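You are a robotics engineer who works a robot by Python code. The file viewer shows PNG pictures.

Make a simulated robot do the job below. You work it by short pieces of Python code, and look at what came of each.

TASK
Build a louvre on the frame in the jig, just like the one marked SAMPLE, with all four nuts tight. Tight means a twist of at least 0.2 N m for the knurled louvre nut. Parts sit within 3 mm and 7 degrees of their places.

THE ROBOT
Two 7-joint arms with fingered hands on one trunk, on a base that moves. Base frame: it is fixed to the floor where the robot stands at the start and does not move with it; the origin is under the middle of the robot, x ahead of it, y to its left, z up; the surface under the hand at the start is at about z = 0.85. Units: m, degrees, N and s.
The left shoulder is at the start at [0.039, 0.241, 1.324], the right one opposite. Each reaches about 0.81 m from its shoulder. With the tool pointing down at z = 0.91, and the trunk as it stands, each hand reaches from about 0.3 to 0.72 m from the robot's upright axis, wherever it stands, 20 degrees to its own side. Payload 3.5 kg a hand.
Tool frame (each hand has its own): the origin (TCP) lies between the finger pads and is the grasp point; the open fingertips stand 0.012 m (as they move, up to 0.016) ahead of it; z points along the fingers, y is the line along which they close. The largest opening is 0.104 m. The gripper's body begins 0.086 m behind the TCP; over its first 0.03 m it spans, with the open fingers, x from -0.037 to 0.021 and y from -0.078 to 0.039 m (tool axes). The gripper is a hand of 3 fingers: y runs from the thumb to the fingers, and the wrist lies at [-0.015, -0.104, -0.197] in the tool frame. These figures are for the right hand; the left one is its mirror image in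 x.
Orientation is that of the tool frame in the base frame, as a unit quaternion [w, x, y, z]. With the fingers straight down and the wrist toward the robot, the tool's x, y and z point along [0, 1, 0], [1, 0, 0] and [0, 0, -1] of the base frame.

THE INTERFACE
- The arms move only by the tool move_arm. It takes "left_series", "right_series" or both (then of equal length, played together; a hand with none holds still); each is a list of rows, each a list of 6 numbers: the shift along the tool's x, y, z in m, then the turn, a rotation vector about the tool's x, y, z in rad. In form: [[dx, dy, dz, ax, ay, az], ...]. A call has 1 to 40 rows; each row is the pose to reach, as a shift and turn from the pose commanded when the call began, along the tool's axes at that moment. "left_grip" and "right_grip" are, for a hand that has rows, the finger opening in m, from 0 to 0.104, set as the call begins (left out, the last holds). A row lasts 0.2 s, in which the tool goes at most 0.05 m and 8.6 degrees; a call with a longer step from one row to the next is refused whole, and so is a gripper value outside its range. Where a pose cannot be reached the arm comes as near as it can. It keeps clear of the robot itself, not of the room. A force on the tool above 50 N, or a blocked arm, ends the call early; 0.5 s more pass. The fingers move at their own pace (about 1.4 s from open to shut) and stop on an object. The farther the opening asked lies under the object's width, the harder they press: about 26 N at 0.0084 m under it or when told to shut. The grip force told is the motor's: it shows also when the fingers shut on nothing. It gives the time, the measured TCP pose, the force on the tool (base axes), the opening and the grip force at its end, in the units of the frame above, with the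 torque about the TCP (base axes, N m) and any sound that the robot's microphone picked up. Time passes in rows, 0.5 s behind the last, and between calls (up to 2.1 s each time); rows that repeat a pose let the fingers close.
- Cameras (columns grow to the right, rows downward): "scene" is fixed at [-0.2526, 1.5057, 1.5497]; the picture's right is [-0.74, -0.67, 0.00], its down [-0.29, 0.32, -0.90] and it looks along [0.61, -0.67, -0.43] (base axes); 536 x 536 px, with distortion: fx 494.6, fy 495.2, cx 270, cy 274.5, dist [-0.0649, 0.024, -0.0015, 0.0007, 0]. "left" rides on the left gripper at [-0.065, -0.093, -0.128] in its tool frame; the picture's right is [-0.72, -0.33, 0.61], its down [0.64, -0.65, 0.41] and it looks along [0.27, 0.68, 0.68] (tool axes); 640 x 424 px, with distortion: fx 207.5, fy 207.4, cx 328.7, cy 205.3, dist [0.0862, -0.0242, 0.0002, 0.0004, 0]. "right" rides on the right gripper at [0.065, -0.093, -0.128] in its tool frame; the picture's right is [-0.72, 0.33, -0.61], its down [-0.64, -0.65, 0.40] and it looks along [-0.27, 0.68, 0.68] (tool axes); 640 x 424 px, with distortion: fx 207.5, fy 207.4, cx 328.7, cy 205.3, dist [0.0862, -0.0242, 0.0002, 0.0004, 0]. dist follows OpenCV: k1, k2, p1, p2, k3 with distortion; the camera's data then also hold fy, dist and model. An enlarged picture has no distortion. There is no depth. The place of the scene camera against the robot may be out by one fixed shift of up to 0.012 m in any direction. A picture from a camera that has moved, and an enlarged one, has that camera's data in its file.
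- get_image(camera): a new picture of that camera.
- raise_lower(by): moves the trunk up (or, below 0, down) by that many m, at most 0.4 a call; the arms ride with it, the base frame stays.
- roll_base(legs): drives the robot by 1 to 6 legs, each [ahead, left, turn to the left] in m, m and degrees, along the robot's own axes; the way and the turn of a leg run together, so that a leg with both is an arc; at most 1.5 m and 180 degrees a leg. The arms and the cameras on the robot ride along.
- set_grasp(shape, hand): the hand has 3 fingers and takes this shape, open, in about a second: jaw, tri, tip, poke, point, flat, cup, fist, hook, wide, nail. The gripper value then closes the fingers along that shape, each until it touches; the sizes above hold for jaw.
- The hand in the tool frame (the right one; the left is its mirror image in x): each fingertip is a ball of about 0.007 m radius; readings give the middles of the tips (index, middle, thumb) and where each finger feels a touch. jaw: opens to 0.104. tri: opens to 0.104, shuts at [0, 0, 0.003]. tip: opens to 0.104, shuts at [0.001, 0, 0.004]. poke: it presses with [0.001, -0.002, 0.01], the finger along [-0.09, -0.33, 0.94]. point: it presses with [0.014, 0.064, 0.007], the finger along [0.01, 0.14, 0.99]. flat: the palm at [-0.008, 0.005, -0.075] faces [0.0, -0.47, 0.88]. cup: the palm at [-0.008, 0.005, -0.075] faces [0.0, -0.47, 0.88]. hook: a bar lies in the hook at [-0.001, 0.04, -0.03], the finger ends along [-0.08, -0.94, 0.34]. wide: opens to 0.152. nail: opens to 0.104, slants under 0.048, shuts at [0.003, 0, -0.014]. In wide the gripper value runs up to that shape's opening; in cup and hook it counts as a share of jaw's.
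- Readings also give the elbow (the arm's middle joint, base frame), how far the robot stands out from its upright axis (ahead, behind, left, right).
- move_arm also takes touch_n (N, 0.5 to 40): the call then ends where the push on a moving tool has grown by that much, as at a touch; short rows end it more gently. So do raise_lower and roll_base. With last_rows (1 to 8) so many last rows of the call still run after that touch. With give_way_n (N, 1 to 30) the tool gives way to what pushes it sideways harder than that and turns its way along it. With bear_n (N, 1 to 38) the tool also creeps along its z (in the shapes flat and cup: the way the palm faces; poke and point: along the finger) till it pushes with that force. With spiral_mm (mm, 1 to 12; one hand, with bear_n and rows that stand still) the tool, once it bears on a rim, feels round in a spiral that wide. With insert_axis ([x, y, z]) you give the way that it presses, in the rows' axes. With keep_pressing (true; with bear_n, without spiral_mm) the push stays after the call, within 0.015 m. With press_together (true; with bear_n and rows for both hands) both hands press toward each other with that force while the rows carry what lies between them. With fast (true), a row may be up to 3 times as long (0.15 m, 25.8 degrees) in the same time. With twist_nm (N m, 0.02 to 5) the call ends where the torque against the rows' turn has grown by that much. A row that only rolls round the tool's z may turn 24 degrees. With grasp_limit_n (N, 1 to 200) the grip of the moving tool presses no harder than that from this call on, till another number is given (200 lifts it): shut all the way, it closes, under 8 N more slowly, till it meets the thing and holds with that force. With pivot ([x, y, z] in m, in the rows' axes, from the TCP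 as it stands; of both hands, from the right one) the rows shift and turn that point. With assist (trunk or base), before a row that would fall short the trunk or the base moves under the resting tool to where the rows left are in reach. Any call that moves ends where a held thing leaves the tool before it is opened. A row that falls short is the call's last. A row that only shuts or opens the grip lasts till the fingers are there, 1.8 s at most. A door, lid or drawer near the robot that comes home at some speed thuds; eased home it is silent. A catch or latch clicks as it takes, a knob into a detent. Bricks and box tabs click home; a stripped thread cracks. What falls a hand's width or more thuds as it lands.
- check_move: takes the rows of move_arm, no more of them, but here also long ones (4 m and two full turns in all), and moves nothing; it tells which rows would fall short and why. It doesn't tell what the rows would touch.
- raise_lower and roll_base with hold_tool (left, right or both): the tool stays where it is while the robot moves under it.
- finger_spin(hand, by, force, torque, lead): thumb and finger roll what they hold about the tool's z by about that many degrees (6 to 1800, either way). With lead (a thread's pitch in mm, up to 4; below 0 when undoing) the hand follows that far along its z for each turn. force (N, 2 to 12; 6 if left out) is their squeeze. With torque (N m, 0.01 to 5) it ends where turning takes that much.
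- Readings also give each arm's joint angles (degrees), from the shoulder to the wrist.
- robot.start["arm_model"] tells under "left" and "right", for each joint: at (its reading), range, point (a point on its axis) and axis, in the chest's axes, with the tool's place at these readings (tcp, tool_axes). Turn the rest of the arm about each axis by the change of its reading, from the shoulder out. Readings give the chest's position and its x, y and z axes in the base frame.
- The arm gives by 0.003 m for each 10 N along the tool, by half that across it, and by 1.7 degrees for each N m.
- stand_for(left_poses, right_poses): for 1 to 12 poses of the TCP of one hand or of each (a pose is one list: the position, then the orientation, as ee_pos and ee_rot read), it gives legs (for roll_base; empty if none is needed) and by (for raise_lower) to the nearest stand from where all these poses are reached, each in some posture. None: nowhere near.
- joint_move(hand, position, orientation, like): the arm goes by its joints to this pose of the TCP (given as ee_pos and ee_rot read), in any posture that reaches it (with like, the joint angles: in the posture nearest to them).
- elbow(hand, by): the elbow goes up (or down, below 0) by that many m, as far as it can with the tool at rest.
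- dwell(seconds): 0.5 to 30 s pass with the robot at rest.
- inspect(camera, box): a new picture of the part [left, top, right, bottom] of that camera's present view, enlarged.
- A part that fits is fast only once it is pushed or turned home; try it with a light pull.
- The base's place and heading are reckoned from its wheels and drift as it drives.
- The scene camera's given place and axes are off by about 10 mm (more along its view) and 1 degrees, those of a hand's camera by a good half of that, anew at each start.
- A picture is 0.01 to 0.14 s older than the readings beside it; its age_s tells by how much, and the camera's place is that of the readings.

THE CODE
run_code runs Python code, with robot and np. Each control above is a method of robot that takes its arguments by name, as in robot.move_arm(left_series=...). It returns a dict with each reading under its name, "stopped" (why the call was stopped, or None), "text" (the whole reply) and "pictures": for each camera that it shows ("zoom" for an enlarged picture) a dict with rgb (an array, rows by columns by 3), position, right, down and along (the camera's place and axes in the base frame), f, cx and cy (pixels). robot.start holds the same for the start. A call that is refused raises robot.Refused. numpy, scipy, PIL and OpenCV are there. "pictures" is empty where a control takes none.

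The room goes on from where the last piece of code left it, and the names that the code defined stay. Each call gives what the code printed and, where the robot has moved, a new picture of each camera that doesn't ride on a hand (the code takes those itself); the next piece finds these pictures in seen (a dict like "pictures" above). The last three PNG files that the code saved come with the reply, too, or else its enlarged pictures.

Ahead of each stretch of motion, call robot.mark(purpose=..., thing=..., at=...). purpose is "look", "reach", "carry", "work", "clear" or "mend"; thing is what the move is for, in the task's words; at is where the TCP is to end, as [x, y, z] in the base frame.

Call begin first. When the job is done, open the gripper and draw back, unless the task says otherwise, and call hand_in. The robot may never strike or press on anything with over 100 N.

Request:
begin()

```text
The code runs in /workdir/runs/start0.
t: 0.0
left_ee_pos: [0.3562, 0.3254, 1.1317]
left_ee_rot: [-0.001, 0.707, 0.707, 0.0]
left_wrist_force: [0.3, -0.1, 0.8]
left_wrist_torque: [0.02, -0.04, -0.02]
left_width: 0.1035
left_grip_force: 0.1
left_shape: jaw
left_fingertips: [[-0.0068, 0.0584, 0.0023], [0.0108, 0.0592, 0.0039], [0.0002, -0.0583, 0.0013]]
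left_joint angles: [10.3, 53.6, 11.2, 143.8, 53.2, -102.1, 36.5]
left_elbow: [0.0874, 0.4873, 1.1526]
right_ee_pos: [0.4711, -0.0337, 1.0559]
right_ee_rot: [0.0, 0.707, 0.707, 0.0]
right_wrist_force: [-0.7, -0.6, 0.8]
right_wrist_torque: [-0.01, 0.0, 0.03]
right_width: 0.1037
right_grip_force: 0.1
right_shape: jaw
right_fingertips: [[0.0061, 0.0586, 0.0029], [-0.0106, 0.0583, 0.0039], [-0.0009, -0.0591, 0.0021]]
right_joint angles: [38.3, 2.1, -41.5, 108.4, 0.5, -105.8, 41.6]
right_elbow: [0.2286, -0.2315, 1.0901]
trunk travel left (down, up): [-0.419, 0.335]
robot x, y, heading: [-0.0022, 0.0008, 0.1]
stands out: [0.547, 0.24, 0.565, 0.307]
chest position: [0.0195, -0.0002, 1.3255]
chest axes: [[0.9986, 0.0, -0.052], [0.0, 1.0, 0.0], [0.052, 0.0, 0.9986]]
at 0 s; pictures: scene
```

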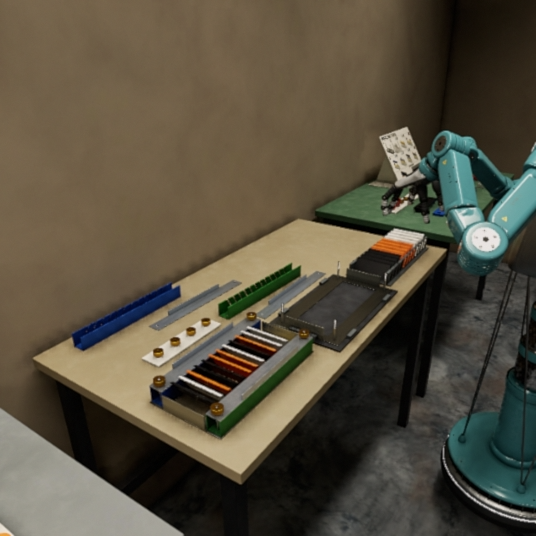

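```python
from PIL import Image
import json
print(robot.start.keys())
print(robot.start['text'])
print(robot.start['arm_model'])
def save(p,name,scale=1):
    im=Image.fromarray(np.asarray(p['rgb']).astype(np.uint8))
    if scale!=1: im=im.resize((int(im.width*scale),int(im.height*scale)),Image.LANCZOS)
    im.save(name)
r=robot.inspect(camera='scene',box=[130,300,330,450])
print(r['text']); p=r['pictures']['zoom']; print({k:v for k,v in p.items() if k!='rgb'}, p['rgb'].shape)
save(p,'a.png')
r=robot.get_image(camera='left'); save(r['pictures']['left'],'l.png',2)
print({k:v for k,v in r['pictures']['left'].items() if k!='rgb'})
r=robot.get_image(camera='right'); save(r['pictures']['right'],'r.png',2)
```

```text
dict_keys(['stopped', 'text', 't', 'left_ee_pos', 'left_ee_rot', 'left_wrist_force', 'left_wrist_torque', 'left_width', 'left_grip_force', 'left_shape', 'left_fingertips', 'left_joint angles', 'left_elbow', 'right_ee_pos', 'right_ee_rot', 'right_wrist_force', 'right_wrist_torque', 'right_width', 'right_grip_force', 'right_shape', 'right_fingertips', 'right_joint angles', 'right_elbow', 'trunk travel left (down, up)', 'robot x, y, heading', 'stands out', 'chest position', 'chest axes', 'pictures', 'arm_model'])
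t: 0.0
left_ee_pos: [0.3562, 0.3254, 1.1317]
left_ee_rot: [-0.001, 0.707, 0.707, 0.0]
left_wrist_force: [0.3, -0.1, 0.8]
left_wrist_torque: [0.02, -0.04, -0.02]
left_width: 0.1035
left_grip_force: 0.1
left_shape: jaw
left_fingertips: [[-0.0068, 0.0584, 0.0023], [0.0108, 0.0592, 0.0039], [0.0002, -0.0583, 0.0013]]
left_joint angles: [10.3, 53.6, 11.2, 143.8, 53.2, -102.1, 36.5]
left_elbow: [0.0874, 0.4873, 1.1526]
right_ee_pos: [0.4711, -0.0337, 1.0559]
right_ee_rot: [0.0, 0.707, 0.707, 0.0]
right_wrist_force: [-0.7, -0.6, 0.8]
right_wrist_torque: [-0.01, 0.0, 0.03]
right_width: 0.1037
right_grip_force: 0.1
right_shape: jaw
right_fingertips: [[0.0061, 0.0586, 0.0029], [-0.0106, 0.0583, 0.0039], [-0.0009, -0.0591, 0.0021]]
right_joint angles: [38.3, 2.1, -41.5, 108.4, 0.5, -105.8, 41.6]
right_elbow: [0.2286, -0.2315, 1.0901]
trunk travel left (down, up): [-0.419, 0.335]
robot x, y, heading: [-0.0022, 0.0008, 0.1]
stands out: [0.547, 0.24, 0.565, 0.307]
chest position: [0.0195, -0.0002, 1.3255]
chest axes: [[0.9986, 0.0, -0.052], [0.0, 1.0, 0.0], [0.052, 0.0, 0.9986]]
{'left': {'at': [10.27, 53.59, 11.24, 143.81, 53.18, -102.12, 36.49], 'range': [[-66.0, 170.0], [-23.0, 147.0], [-147.0, 147.0], [2.0, 144.0], [-164.0, 164.0], [-115.0, 115.0], [-172.0, 172.0]], 'point': [[0.02, 0.1735, 0.0], [0.02, 0.2405, 0.0], [0.0296, 0.3133, -0.0528], [0.0788, 0.4866, -0.1667], [0.1441, 0.4511, -0.1097], [0.2326, 0.3411, 0.0164], [0.2679, 0.341, -0.0258]], 'axis': [[0.0, -1.0, 0.0], [0.984, 0.0, 0.1782], [-0.1058, -0.8048, 0.5841], [0.3324, -0.5822, -0.7419], [-0.4679, 0.5812, -0.6658], [-0.4563, -0.804, -0.3812], [-0.6418, 0.0006, 0.7669]], 'slides': [False, False, False, False, False, False, False], 'tcp': [0.347, 0.3258, -0.1753], 'tool_axes': [[0.0004, 1.0, -0.0005], [0.9987, -0.0003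, 0.051], [0.051, -0.0005, -0.9987]]}, 'right': {'at': [38.34, 2.06, -41.49, 108.36, 0.49, -105.77, 41.63], 'range': [[-66.0, 170.0], [-23.0, 147.0], [-147.0, 147.0], [2.0, 144.0], [-164.0, 164.0], [-115.0, 115.0], [-172.0, 172.0]], 'point': [[0.02, -0.1735, 0.0], [0.02, -0.2405, 0.0], [0.0761, -0.2438, -0.0709], [0.2243, -0.2324, -0.2236], [0.2802, -0.1704, -0.1812], [0.3514, -0.0492, -0.0544], [0.3867, -0.0492, -0.0965]], 'axis': [[0.0, -1.0, 0.0], [-0.7844, 0.0, -0.6203], [0.6199, -0.036, -0.7839], [0.5029, -0.7486, 0.4321], [0.3764, 0.6397, 0.6702], [0.5096, -0.747, 0.4269], [0.6423, 0.0002, -0.7664]], 'slides': [False, False, False, False, False, False, False], 'tcp': [0.4659, -0.0341, -0.2459], 'tool_axes': [[-0.0006, 1.0, -0.0003], [0.9987, 0.0007, 0.0518], [0.0518, -0.0003, -0.9987]]}}
2.64 times; it has an f, cx and cy of its own
{'position': array([-0.2526,  1.5057,  1.5497]), 'right': array([-0.7392, -0.6734,  0.    ]), 'down': array([-0.2907,  0.319 , -0.9021]), 'along': array([ 0.6075, -0.6668, -0.4316]), 'f': 1308.1, 'cx': 375.7, 'cy': -1.2, 'age_s': 0.037} (536, 536, 3)
{'position': array([0.2638, 0.2608, 1.2603]), 'right': array([-0.3287, -0.7193, -0.612 ]), 'down': array([-0.6531,  0.6412, -0.4029]), 'along': array([ 0.6822,  0.2673, -0.6806]), 'f': 207.5, 'cx': 328.7, 'cy': 205.3, 'fy': 207.4, 'dist': array([ 0.0862, -0.0242,  0.0002,  0.0004,  0.    ]), 'model': 'radial', 'age_s': 0.027}
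at 0 s; pictures: a.png, l.png, r.png
```

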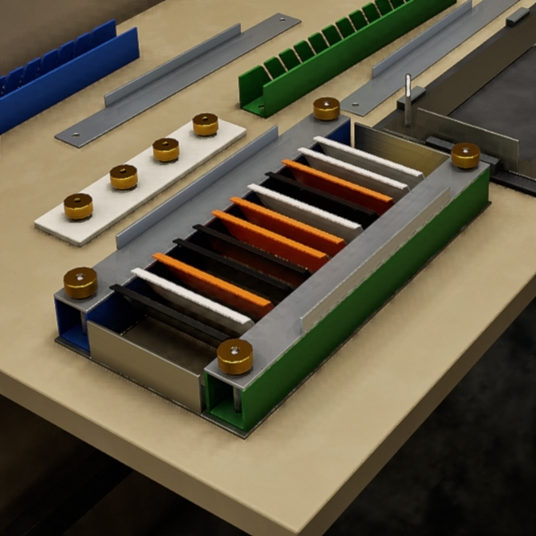

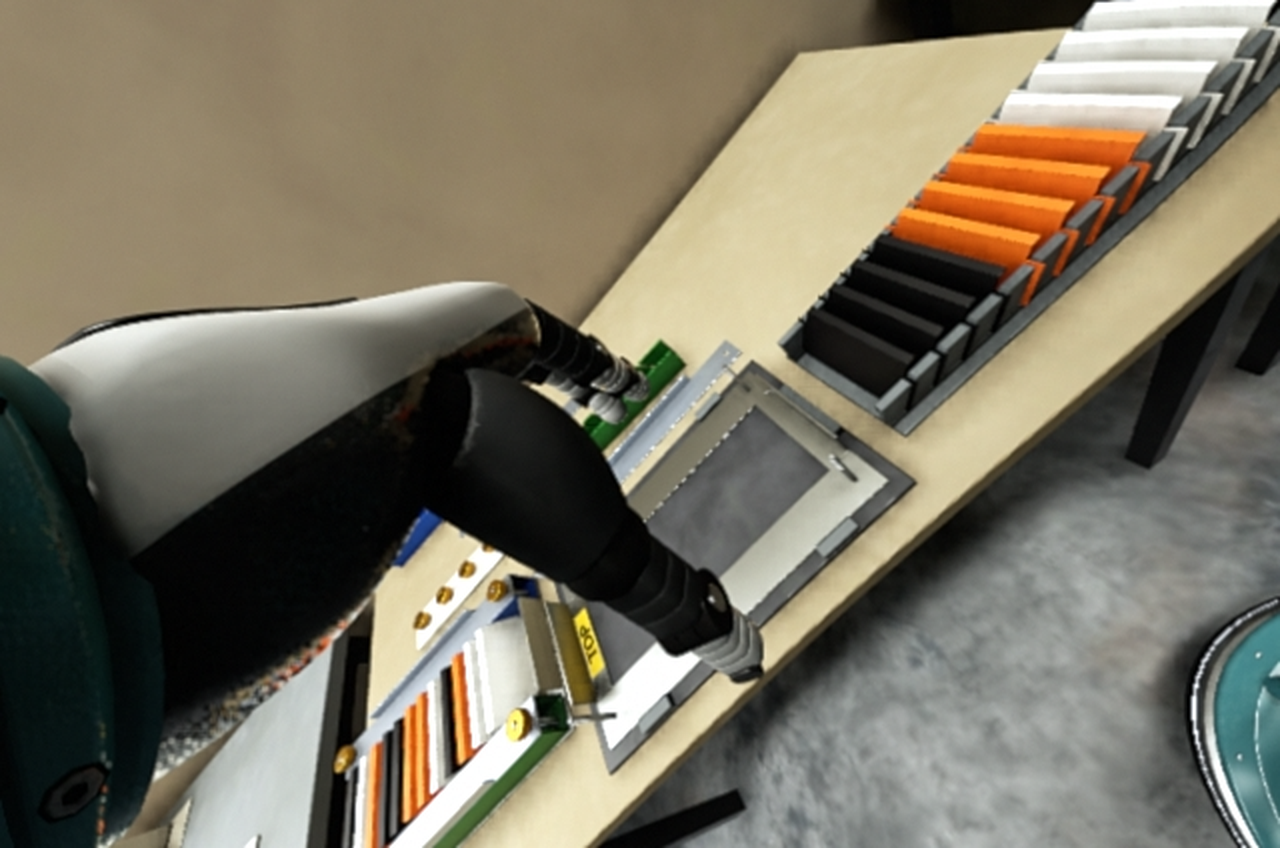

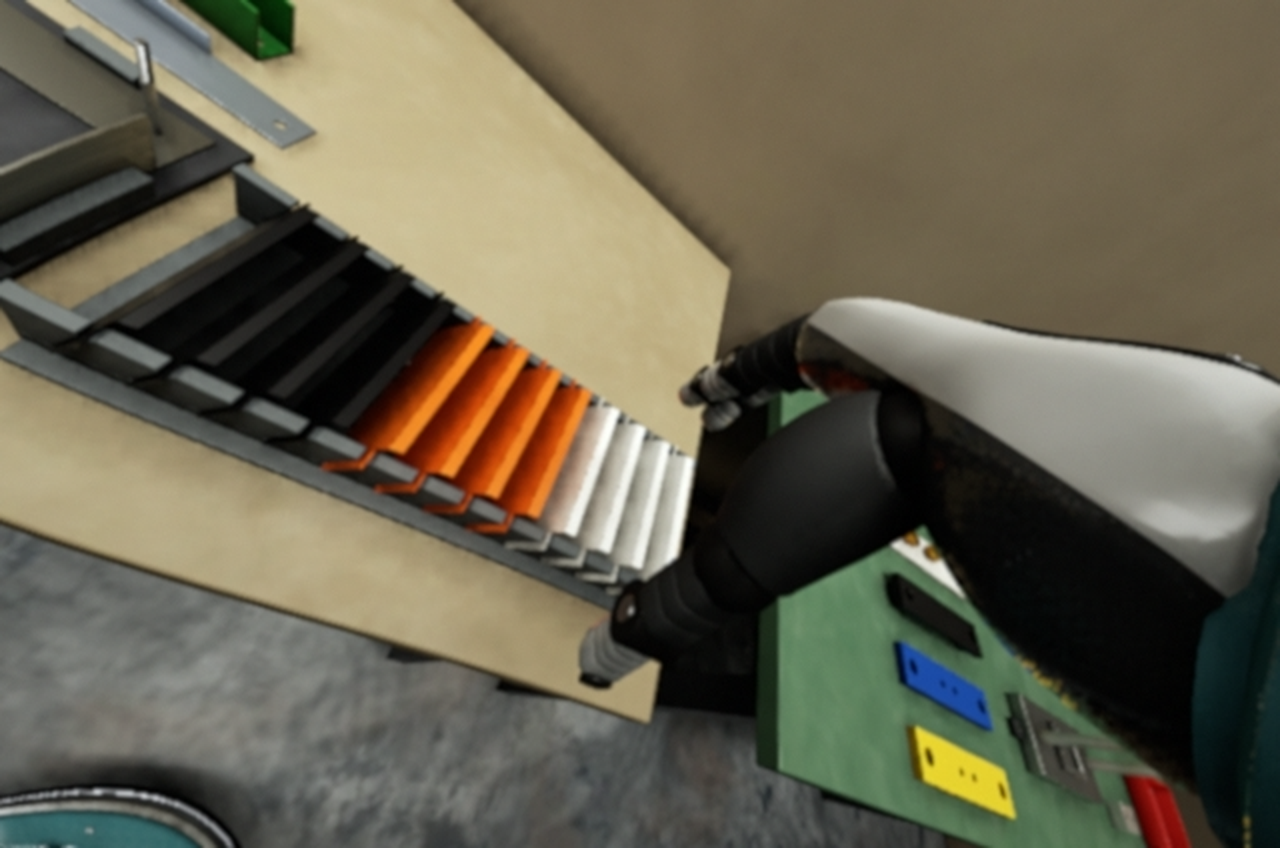

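```python
def zoom(cam,box,name,scale=2):
    r=robot.inspect(camera=cam,box=box); p=r['pictures']['zoom']; save(p,name,scale); return p
z1=zoom('scene',[145,350,240,445],'a.png')
z2=zoom('scene',[225,300,320,395],'b.png')
z3=zoom('scene',[210,240,305,335],'c.png')
```

```text
at 0 s; pictures: a.png, b.png, c.png
```

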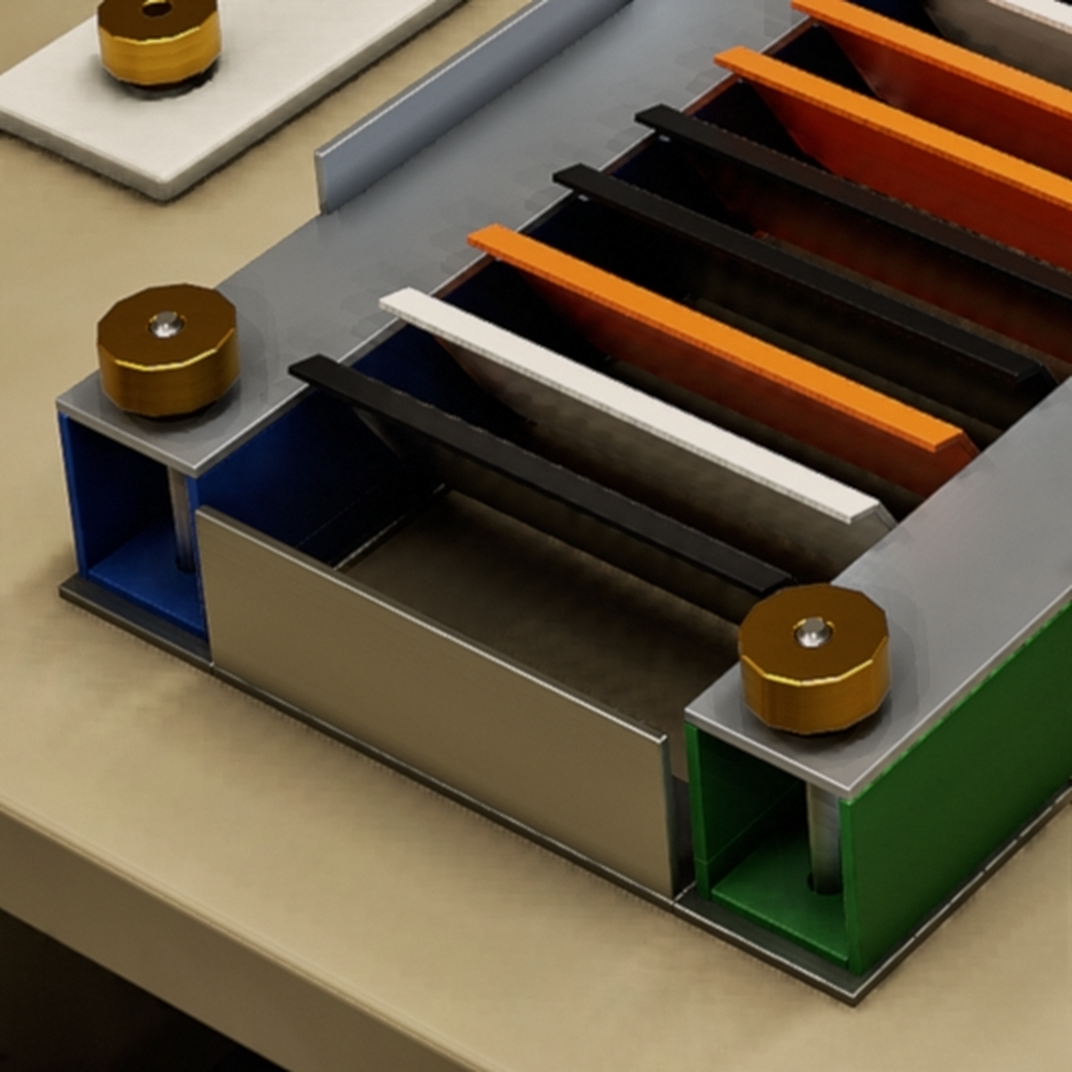

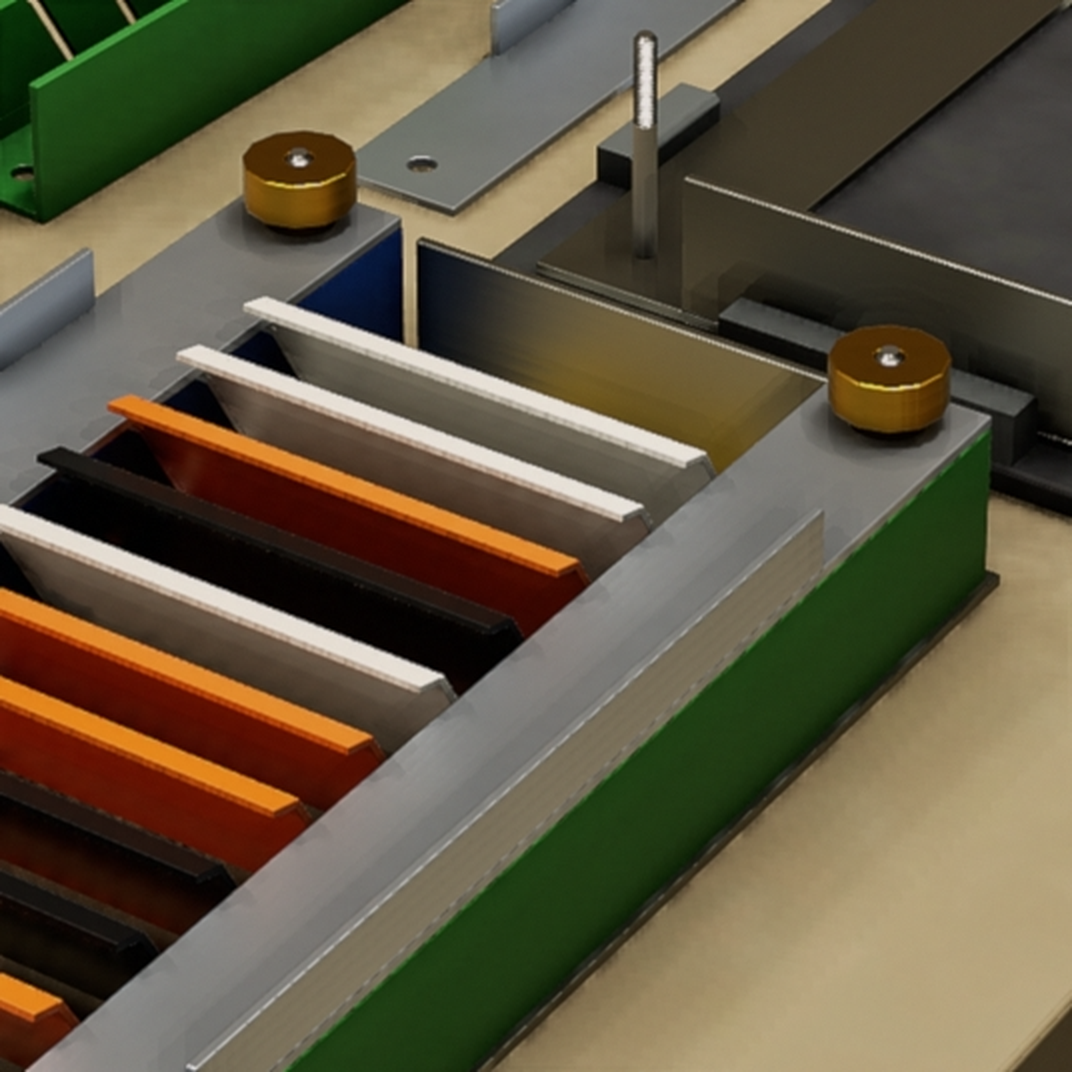

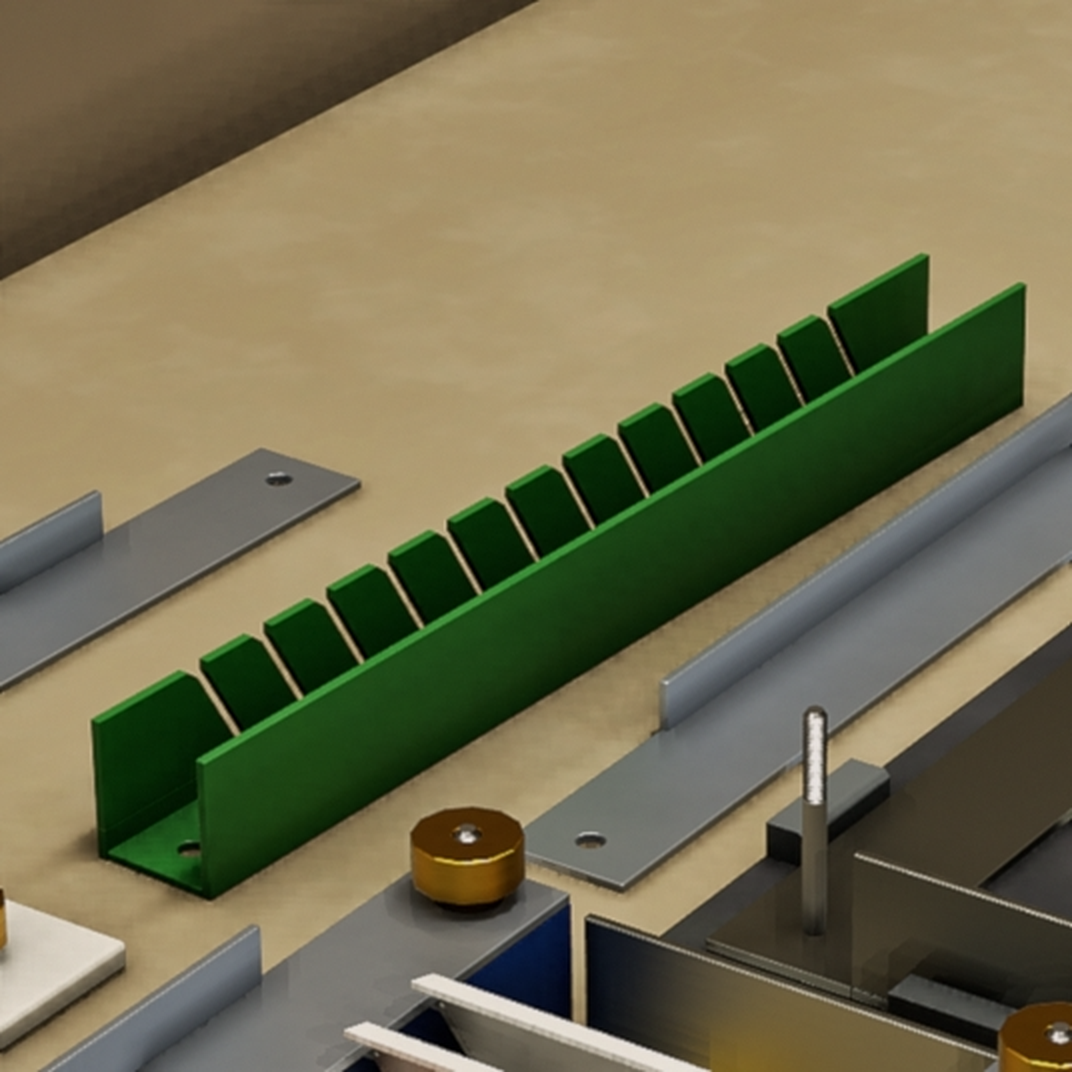

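```python
z4=zoom('scene',[65,250,195,380],'a.png')
z5=zoom('scene',[270,245,400,375],'b.png')
z6=zoom('scene',[340,210,435,305],'c.png')
```

```text
at 0 s; pictures: a.png, b.png, c.png
```

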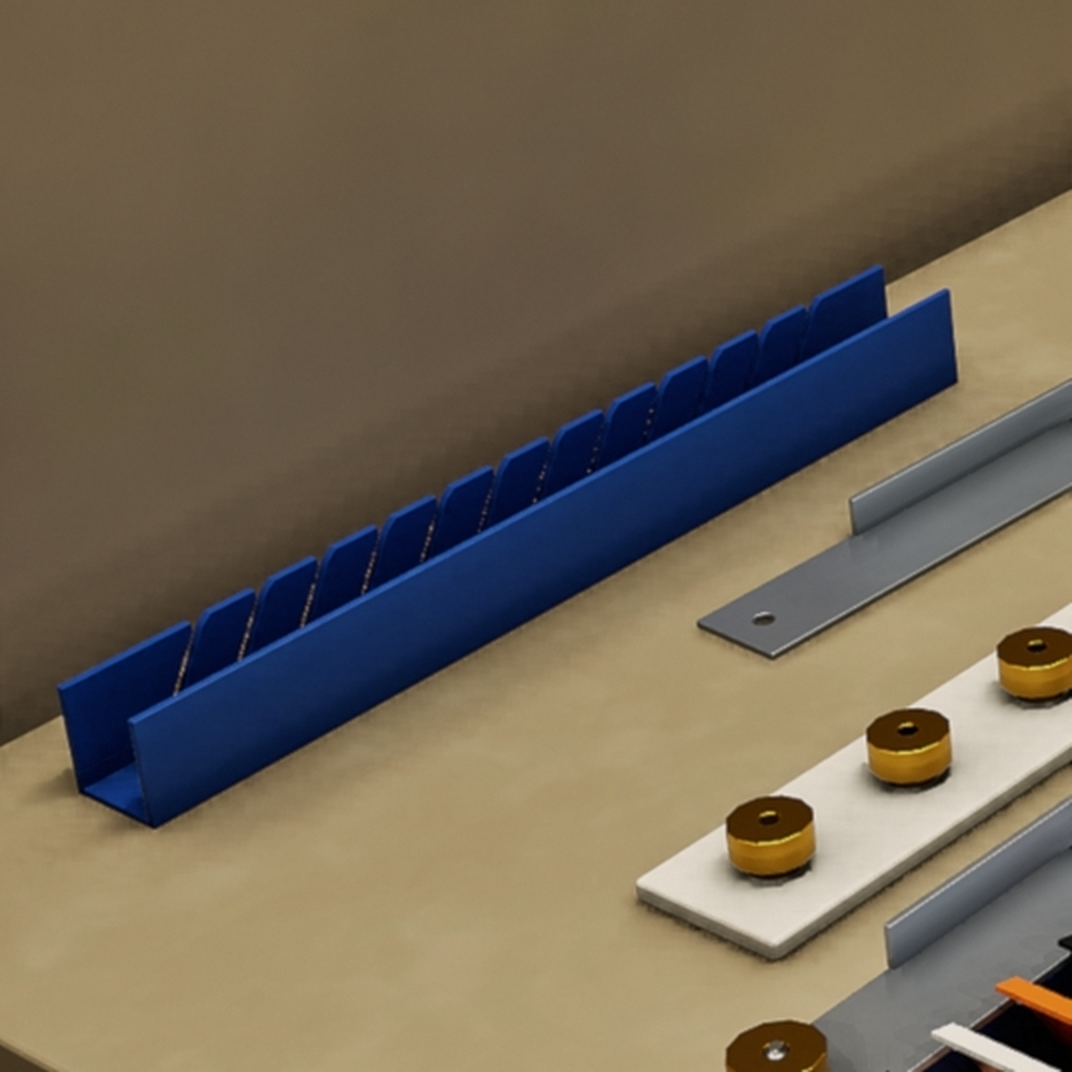

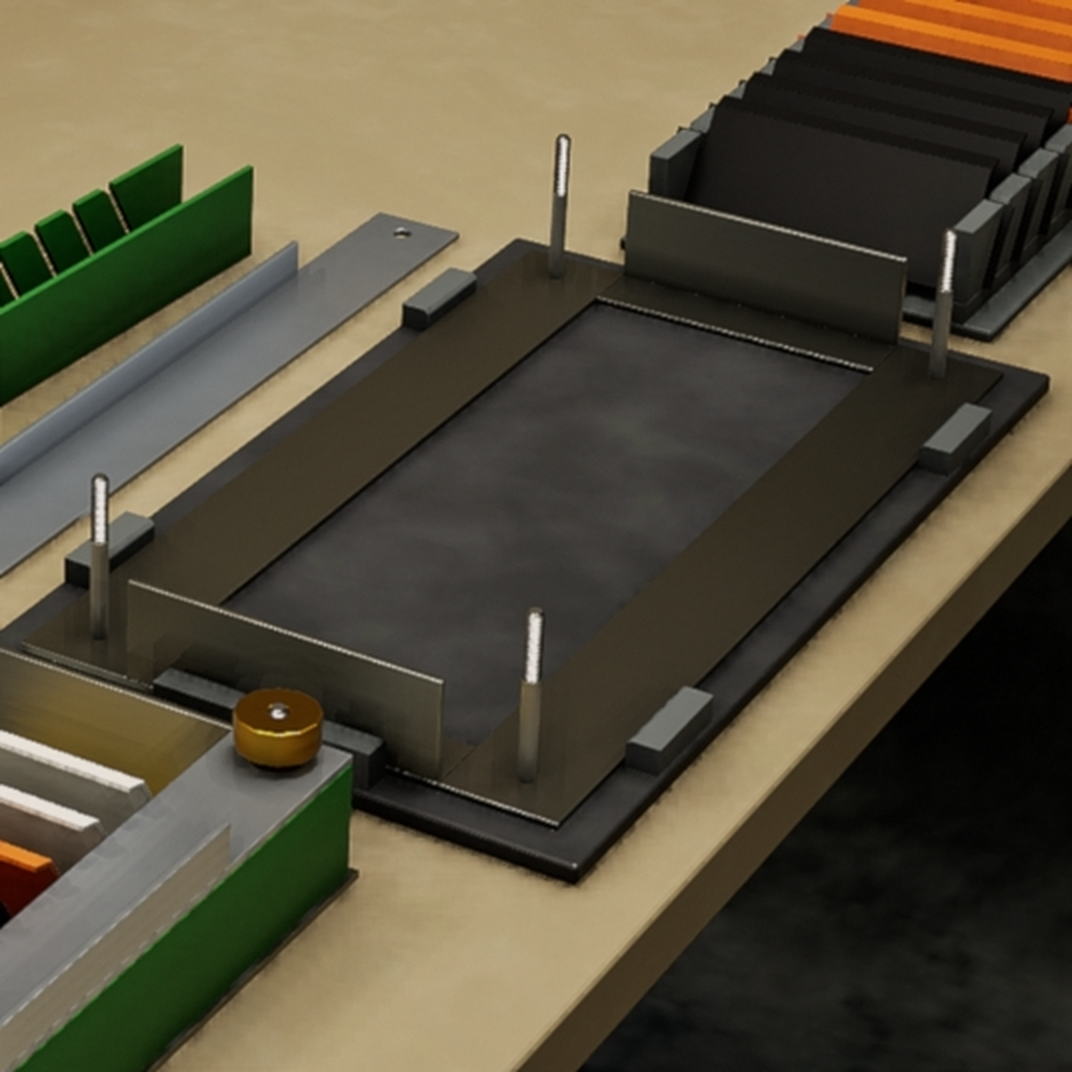

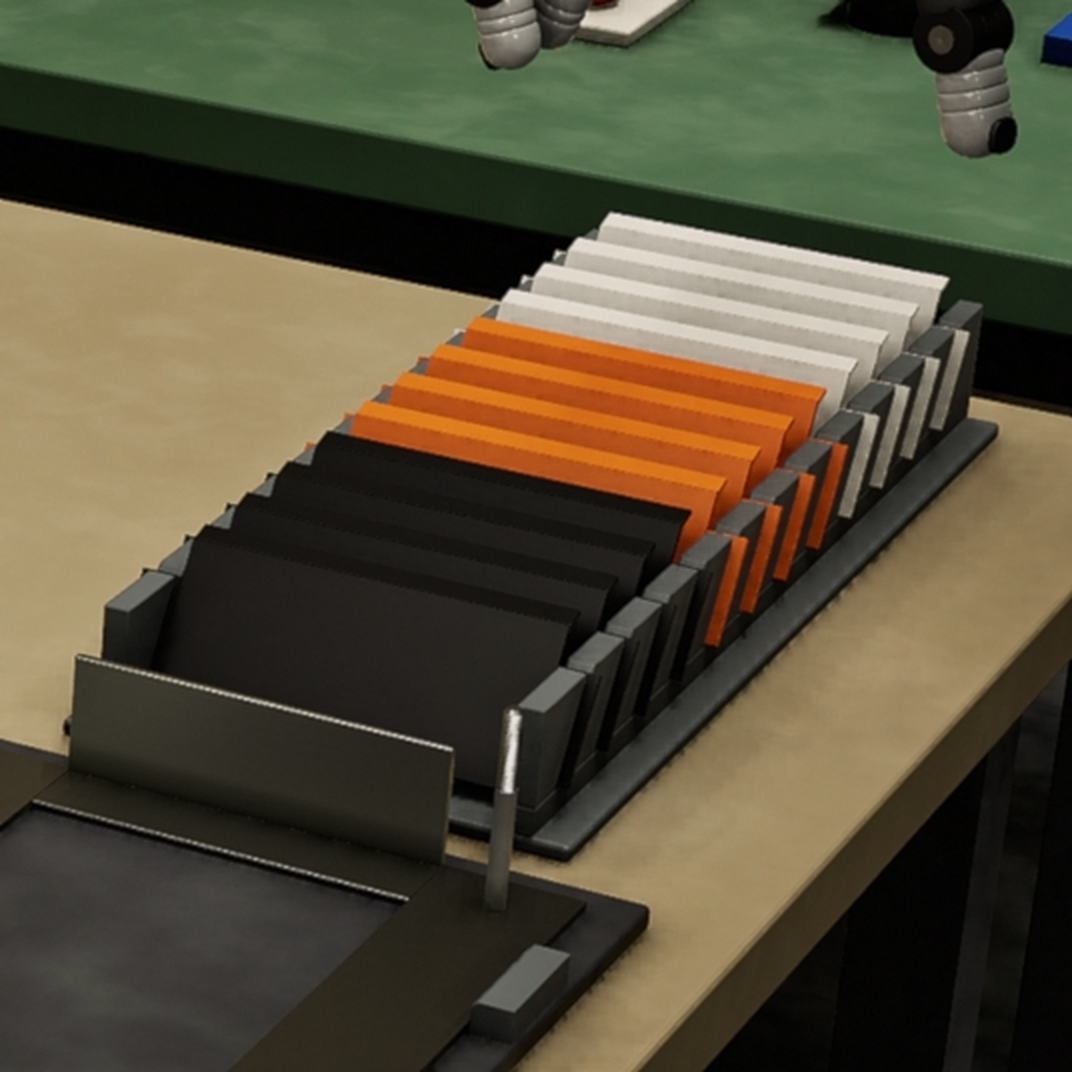

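```python
zl1=zoom('left',[220,270,330,400],'a.png')
zl2=zoom('left',[300,150,470,320],'b.png')
zr1=zoom('right',[0,60,240,270],'c.png')
```

```text
at 0 s; pictures: a.png, b.png, c.png
```

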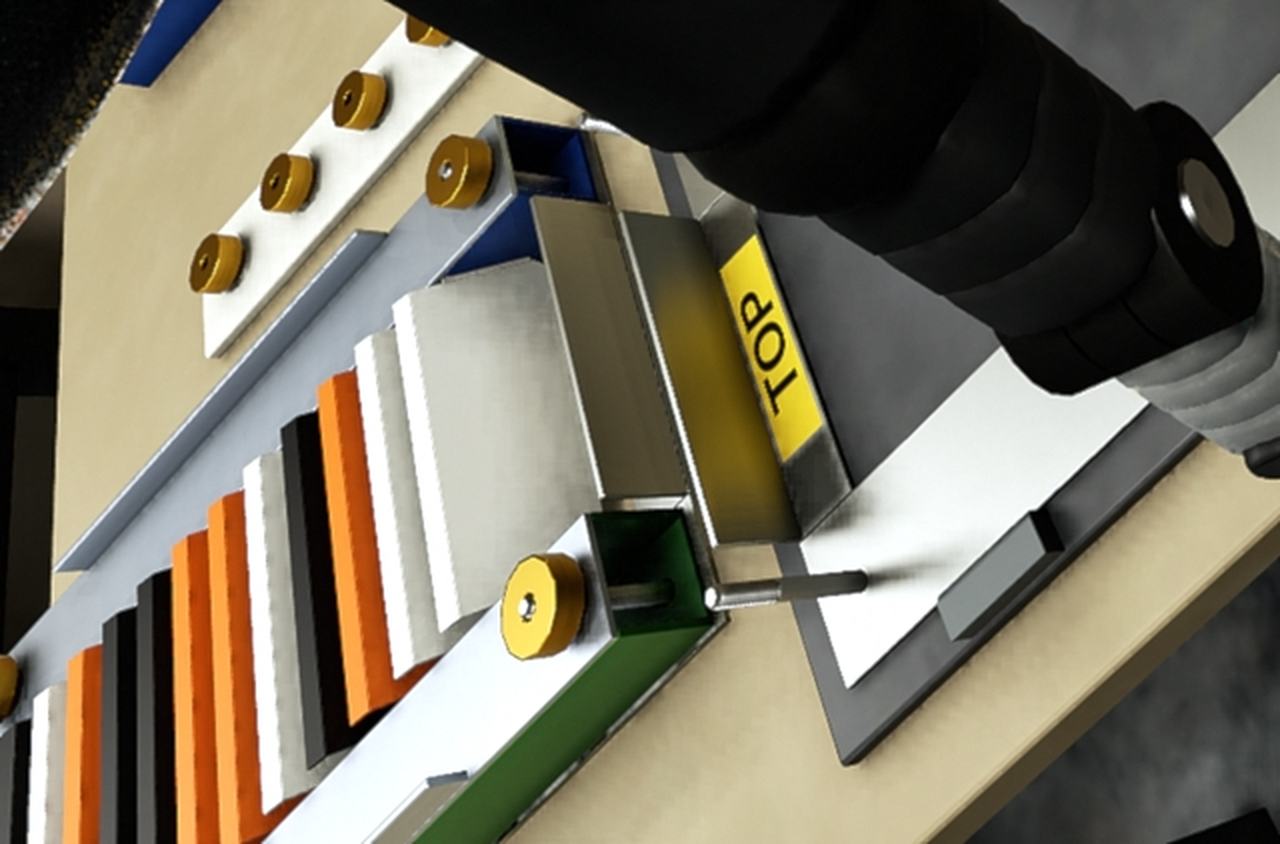

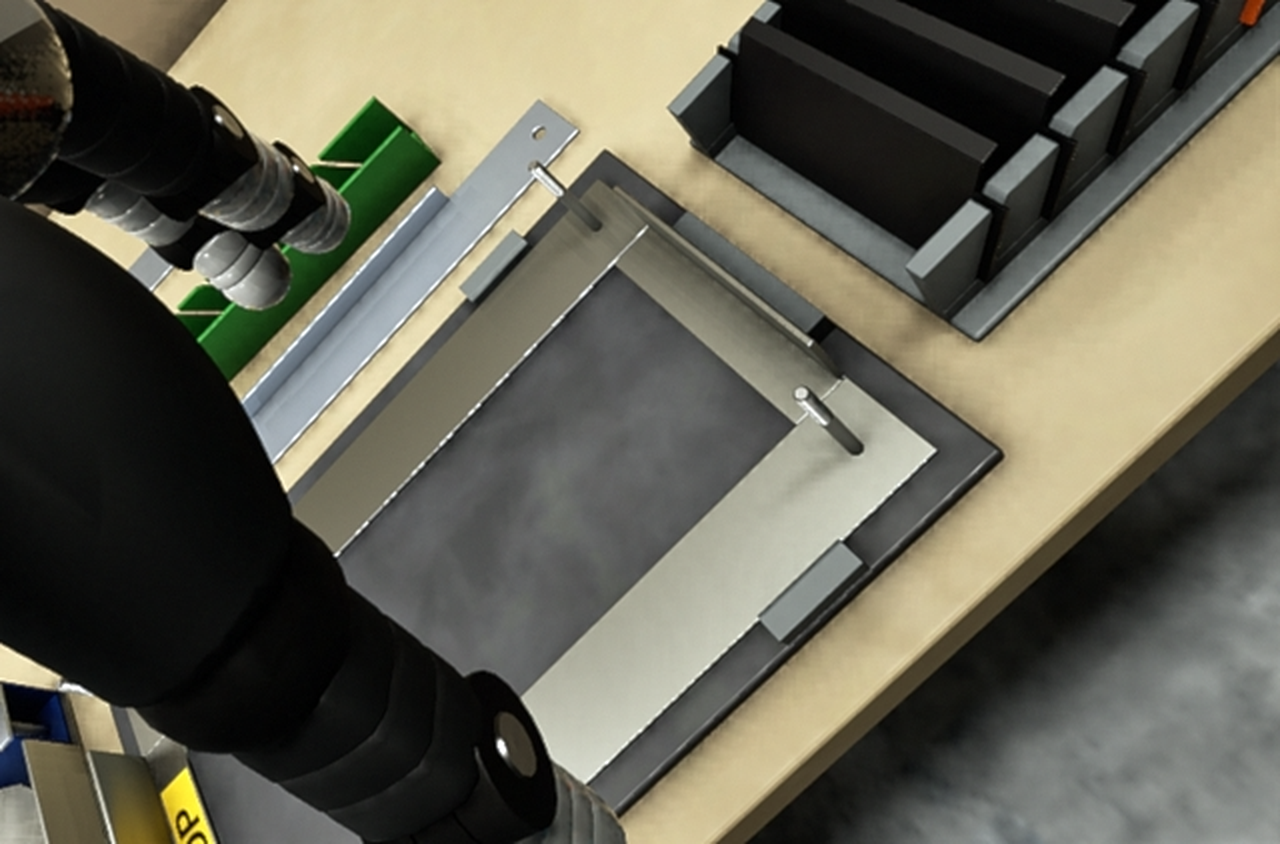

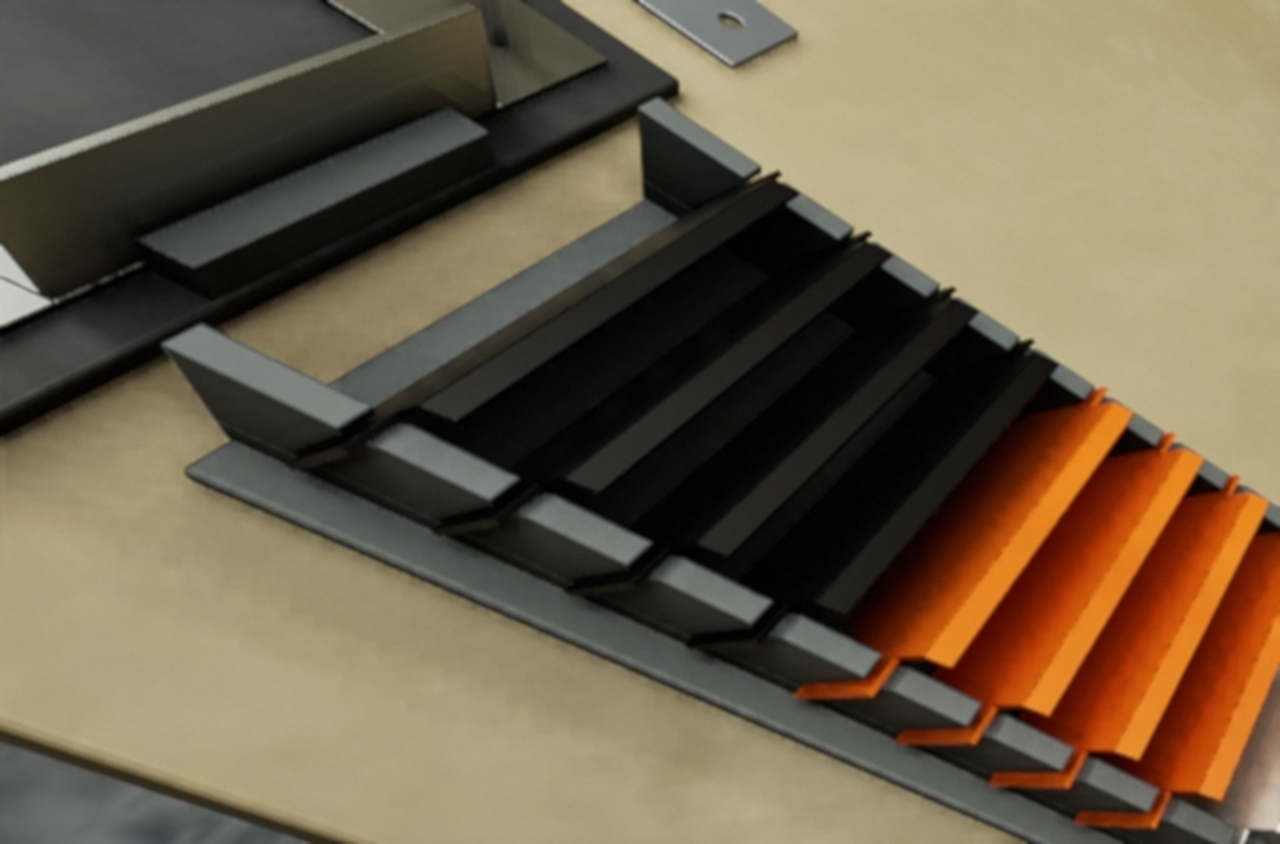

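```python
import cv2
def ray(p,u,v,scale=1):
    # u,v in pixels of the saved picture (scale x)
    u=(u+0.5)/scale-0.5; v=(v+0.5)/scale-0.5
    if 'dist' in p:
        K=np.array([[p['f'],0,p['cx']],[0,p.get('fy',p['f']),p['cy']],[0,0,1]])
        x,y=cv2.undistortPoints(np.array([[[u,v]]],float),K,np.array(p['dist']))[0,0]
    else:
        x=(u-p['cx'])/p['f']; y=(v-p['cy'])/p['f']
    d=x*np.array(p['right'])+y*np.array(p['down'])+np.array(p['along'])
    return np.array(p['position']),d/np.linalg.norm(d)
def onz(p,u,v,z,scale=2):
    o,d=ray(p,u,v,scale); return o+d*(z-o[2])/d[2]
def tri(*rays):
    A=np.zeros((3,3));b=np.zeros(3)
    for o,d in rays:
        M=np.eye(3)-np.outer(d,d);A+=M;b+=M@o
    X=np.linalg.solve(A,b)
    return X,[round(float(np.linalg.norm(np.cross(X-o,d)))*1000,1) for o,d in rays]
np.set_printoptions(precision=4,suppress=True,linewidth=150)
print('stud near -y base',tri(ray(z5,938,376,2),ray(zl2,857,450,2)))
print('stud near -y top',tri(ray(z5,949,231,2),ray(zl2,801,393,2)))
print('stud far -y base',tri(ray(z5,557,275,2),ray(zl2,597,226,2)))
print('stud far -y top',tri(ray(z5,563,136,2),ray(zl2,535,166,2)))
print('stud near +y base',tri(ray(z5,527,779,2),ray(zl1,862,581,2)))
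print('stud near +y top',tri(ray(z5,536,609,2),ray(zl1,710,598,2)))
print('cover hole',tri(ray(z5,402,233,2),ray(zl2,538,132,2),ray(zr1,731,20,2)))
for n,p,u,v in [('green -x+y',z3,210,897),('green +x+y',z3,100,857),('green -x-y',z3,1023,405),('cover1 -x+y',z3,624,888),('cover1 hole',z3,590,840),('cover1 -x-y',z5,459,236),('cover1 +x-y',z5,381,213),
   ('cover2 -x-y',z3,360,485),('cover2 +x-y',z3,262,450),('cover2 hole-y',z3,278,479),('cover2 hole+y',z4,763,619),('cover2 -x+y',z4,774,657),('cover2 +x+y',z4,698,627),
   ('blue -x+y',z4,153,827),('blue +x+y',z4,80,793),('blue -x-y',z4,957,381),('plate',z4,776,958),('jig -x+y',z5,578,884),('jig -x-y',z5,1048,388),('rack -x+y',z6,568,860),('rack -x-y',z6,997,435),('sample',z1,855,1003),('sample2',z1,60,595),('sample3',z2,999,585)]:
    print(n,onz(p,u,v,0.85))
for n,u,v in [('nut1',769,817),('nut2',907,729),('nut3',1037,646)]: print(n,onz(z4,u,v,0.868))
s0=robot.start['pictures']['scene']
for u,v in [(240,476),(33,358),(299,219),(447,250)]: print(onz(s0,u,v,0.85,1))
```

```text
stud near -y base (array([0.4133, 0.2708, 0.8522]), [16.6, 16.6])
stud near -y top (array([0.4147, 0.2709, 0.9132]), [16.4, 16.4])
stud far -y base (array([0.5668, 0.2966, 0.8584]), [17.4, 17.4])
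stud far -y top (array([0.5662, 0.2966, 0.9187]), [16.4, 16.4])
stud near +y base (array([0.3613, 0.6043, 0.8563]), [15.1, 15.1])
stud near +y top (array([0.3618, 0.6038, 0.9183]), [14.9, 14.9])
cover hole (array([0.6519, 0.2912, 0.8545]), [24.5, 11.2, 13.5])
green -x+y [0.6231 0.7142 0.85  ]
green +x+y [0.6573 0.7192 0.85  ]
green -x-y [0.6514 0.3652 0.85  ]
cover1 -x+y [0.5513 0.6429 0.85  ]
cover1 hole [0.5734 0.6315 0.85  ]
cover1 -x-y [0.6004 0.2959 0.85  ]
cover1 +x-y [0.6368 0.2996 0.85  ]
cover2 -x-y [0.7563 0.5308 0.85  ]
cover2 +x-y [0.7927 0.5339 0.85  ]
cover2 hole-y [0.776  0.5437 0.85  ]
cover2 hole+y [0.7417 0.8679 0.85  ]
cover2 -x+y [0.7194 0.8797 0.85  ]
cover2 +x+y [0.7535 0.8855 0.85  ]
blue -x+y [0.7797 1.0665 0.85  ]
blue +x+y [0.8136 1.0724 0.85  ]
blue -x-y [0.8276 0.7183 0.85  ]
plate [0.5836 0.9781 0.85  ]
jig -x+y [0.3029 0.638  0.85  ]
jig -x-y [0.3595 0.2545 0.85  ]
rack -x+y [0.3949 0.2349 0.85  ]
rack -x-y [ 0.4482 -0.1351  0.85  ]
sample [0.3031 1.0374 0.85  ]
sample2 [0.4945 1.0678 0.85  ]
sample3 [0.3537 0.68   0.85  ]
nut1 [0.6215 0.9508 0.868 ]
nut2 [0.6294 0.8932 0.868 ]
nut3 [0.6374 0.8349 0.868 ]
[0.2118 1.0755 0.85  ]
[0.8422 1.1674 0.85  ]
[ 1.0109 -0.0655  0.85  ]
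[ 0.3904 -0.1682  0.85  ]
at 0 s; pictures: none, as the robot has not moved
```

```python
from scipy.spatial.transform import Rotation as Rot
from PIL import ImageDraw
def q2R(q): return Rot.from_quat([q[1],q[2],q[3],q[0]]).as_matrix()
def R2q(R):
    x,y,z,w=Rot.from_matrix(R).as_quat(); return [w,x,y,z]
zr2=zoom('right',[150,150,290,280],'a.png')
zl3=zoom('left',[430,40,600,170],'b.png')
zr3=zoom('right',[0,0,170,110],'c.png')
for z in (zr2,zl3,zr3,zl1,zl2,z1): print({k:v for k,v in z.items() if k!='rgb'})
```

```text
{'position': array([0.379 , 0.0319, 1.1836]), 'right': array([ 0.3262, -0.719 ,  0.6137]), 'down': array([-0.652 , -0.6413, -0.4046]), 'along': array([ 0.6845, -0.2682, -0.678 ]), 'f': 681.5, 'cx': 663.2, 'cy': 180.1, 'age_s': 0.047}
{'position': array([0.2638, 0.2608, 1.2603]), 'right': array([-0.3287, -0.7193, -0.612 ]), 'down': array([-0.6531,  0.6412, -0.4029]), 'along': array([ 0.6822,  0.2673, -0.6806]), 'f': 705.8, 'cx': -272.5, 'cy': 534.1, 'age_s': 0.027}
{'position': array([0.379 , 0.0319, 1.1836]), 'right': array([ 0.3262, -0.719 ,  0.6137]), 'down': array([-0.652 , -0.6413, -0.4046]), 'along': array([ 0.6845, -0.2682, -0.678 ]), 'f': 747.2, 'cx': 1173.7, 'cy': 738.0, 'age_s': 0.047}
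{'position': array([0.2638, 0.2608, 1.2603]), 'right': array([-0.3287, -0.7193, -0.612 ]), 'down': array([-0.6531,  0.6412, -0.4029]), 'along': array([ 0.6822,  0.2673, -0.6806]), 'f': 719.4, 'cx': 501.1, 'cy': -218.7, 'age_s': 0.027}
{'position': array([0.2638, 0.2608, 1.2603]), 'right': array([-0.3287, -0.7193, -0.612 ]), 'down': array([-0.6531,  0.6412, -0.4029]), 'along': array([ 0.6822,  0.2673, -0.6806]), 'f': 525.0, 'cx': 183.3, 'cy': 138.9, 'age_s': 0.027}
{'position': array([-0.2526,  1.5057,  1.5497]), 'right': array([-0.7392, -0.6734,  0.    ]), 'down': array([-0.2907,  0.319 , -0.9021]), 'along': array([ 0.6075, -0.6668, -0.4316]), 'f': 2732.8, 'cx': 701.1, 'cy': -418.1, 'age_s': 0.037}
at 0 s; pictures: a.png, b.png, c.png
```

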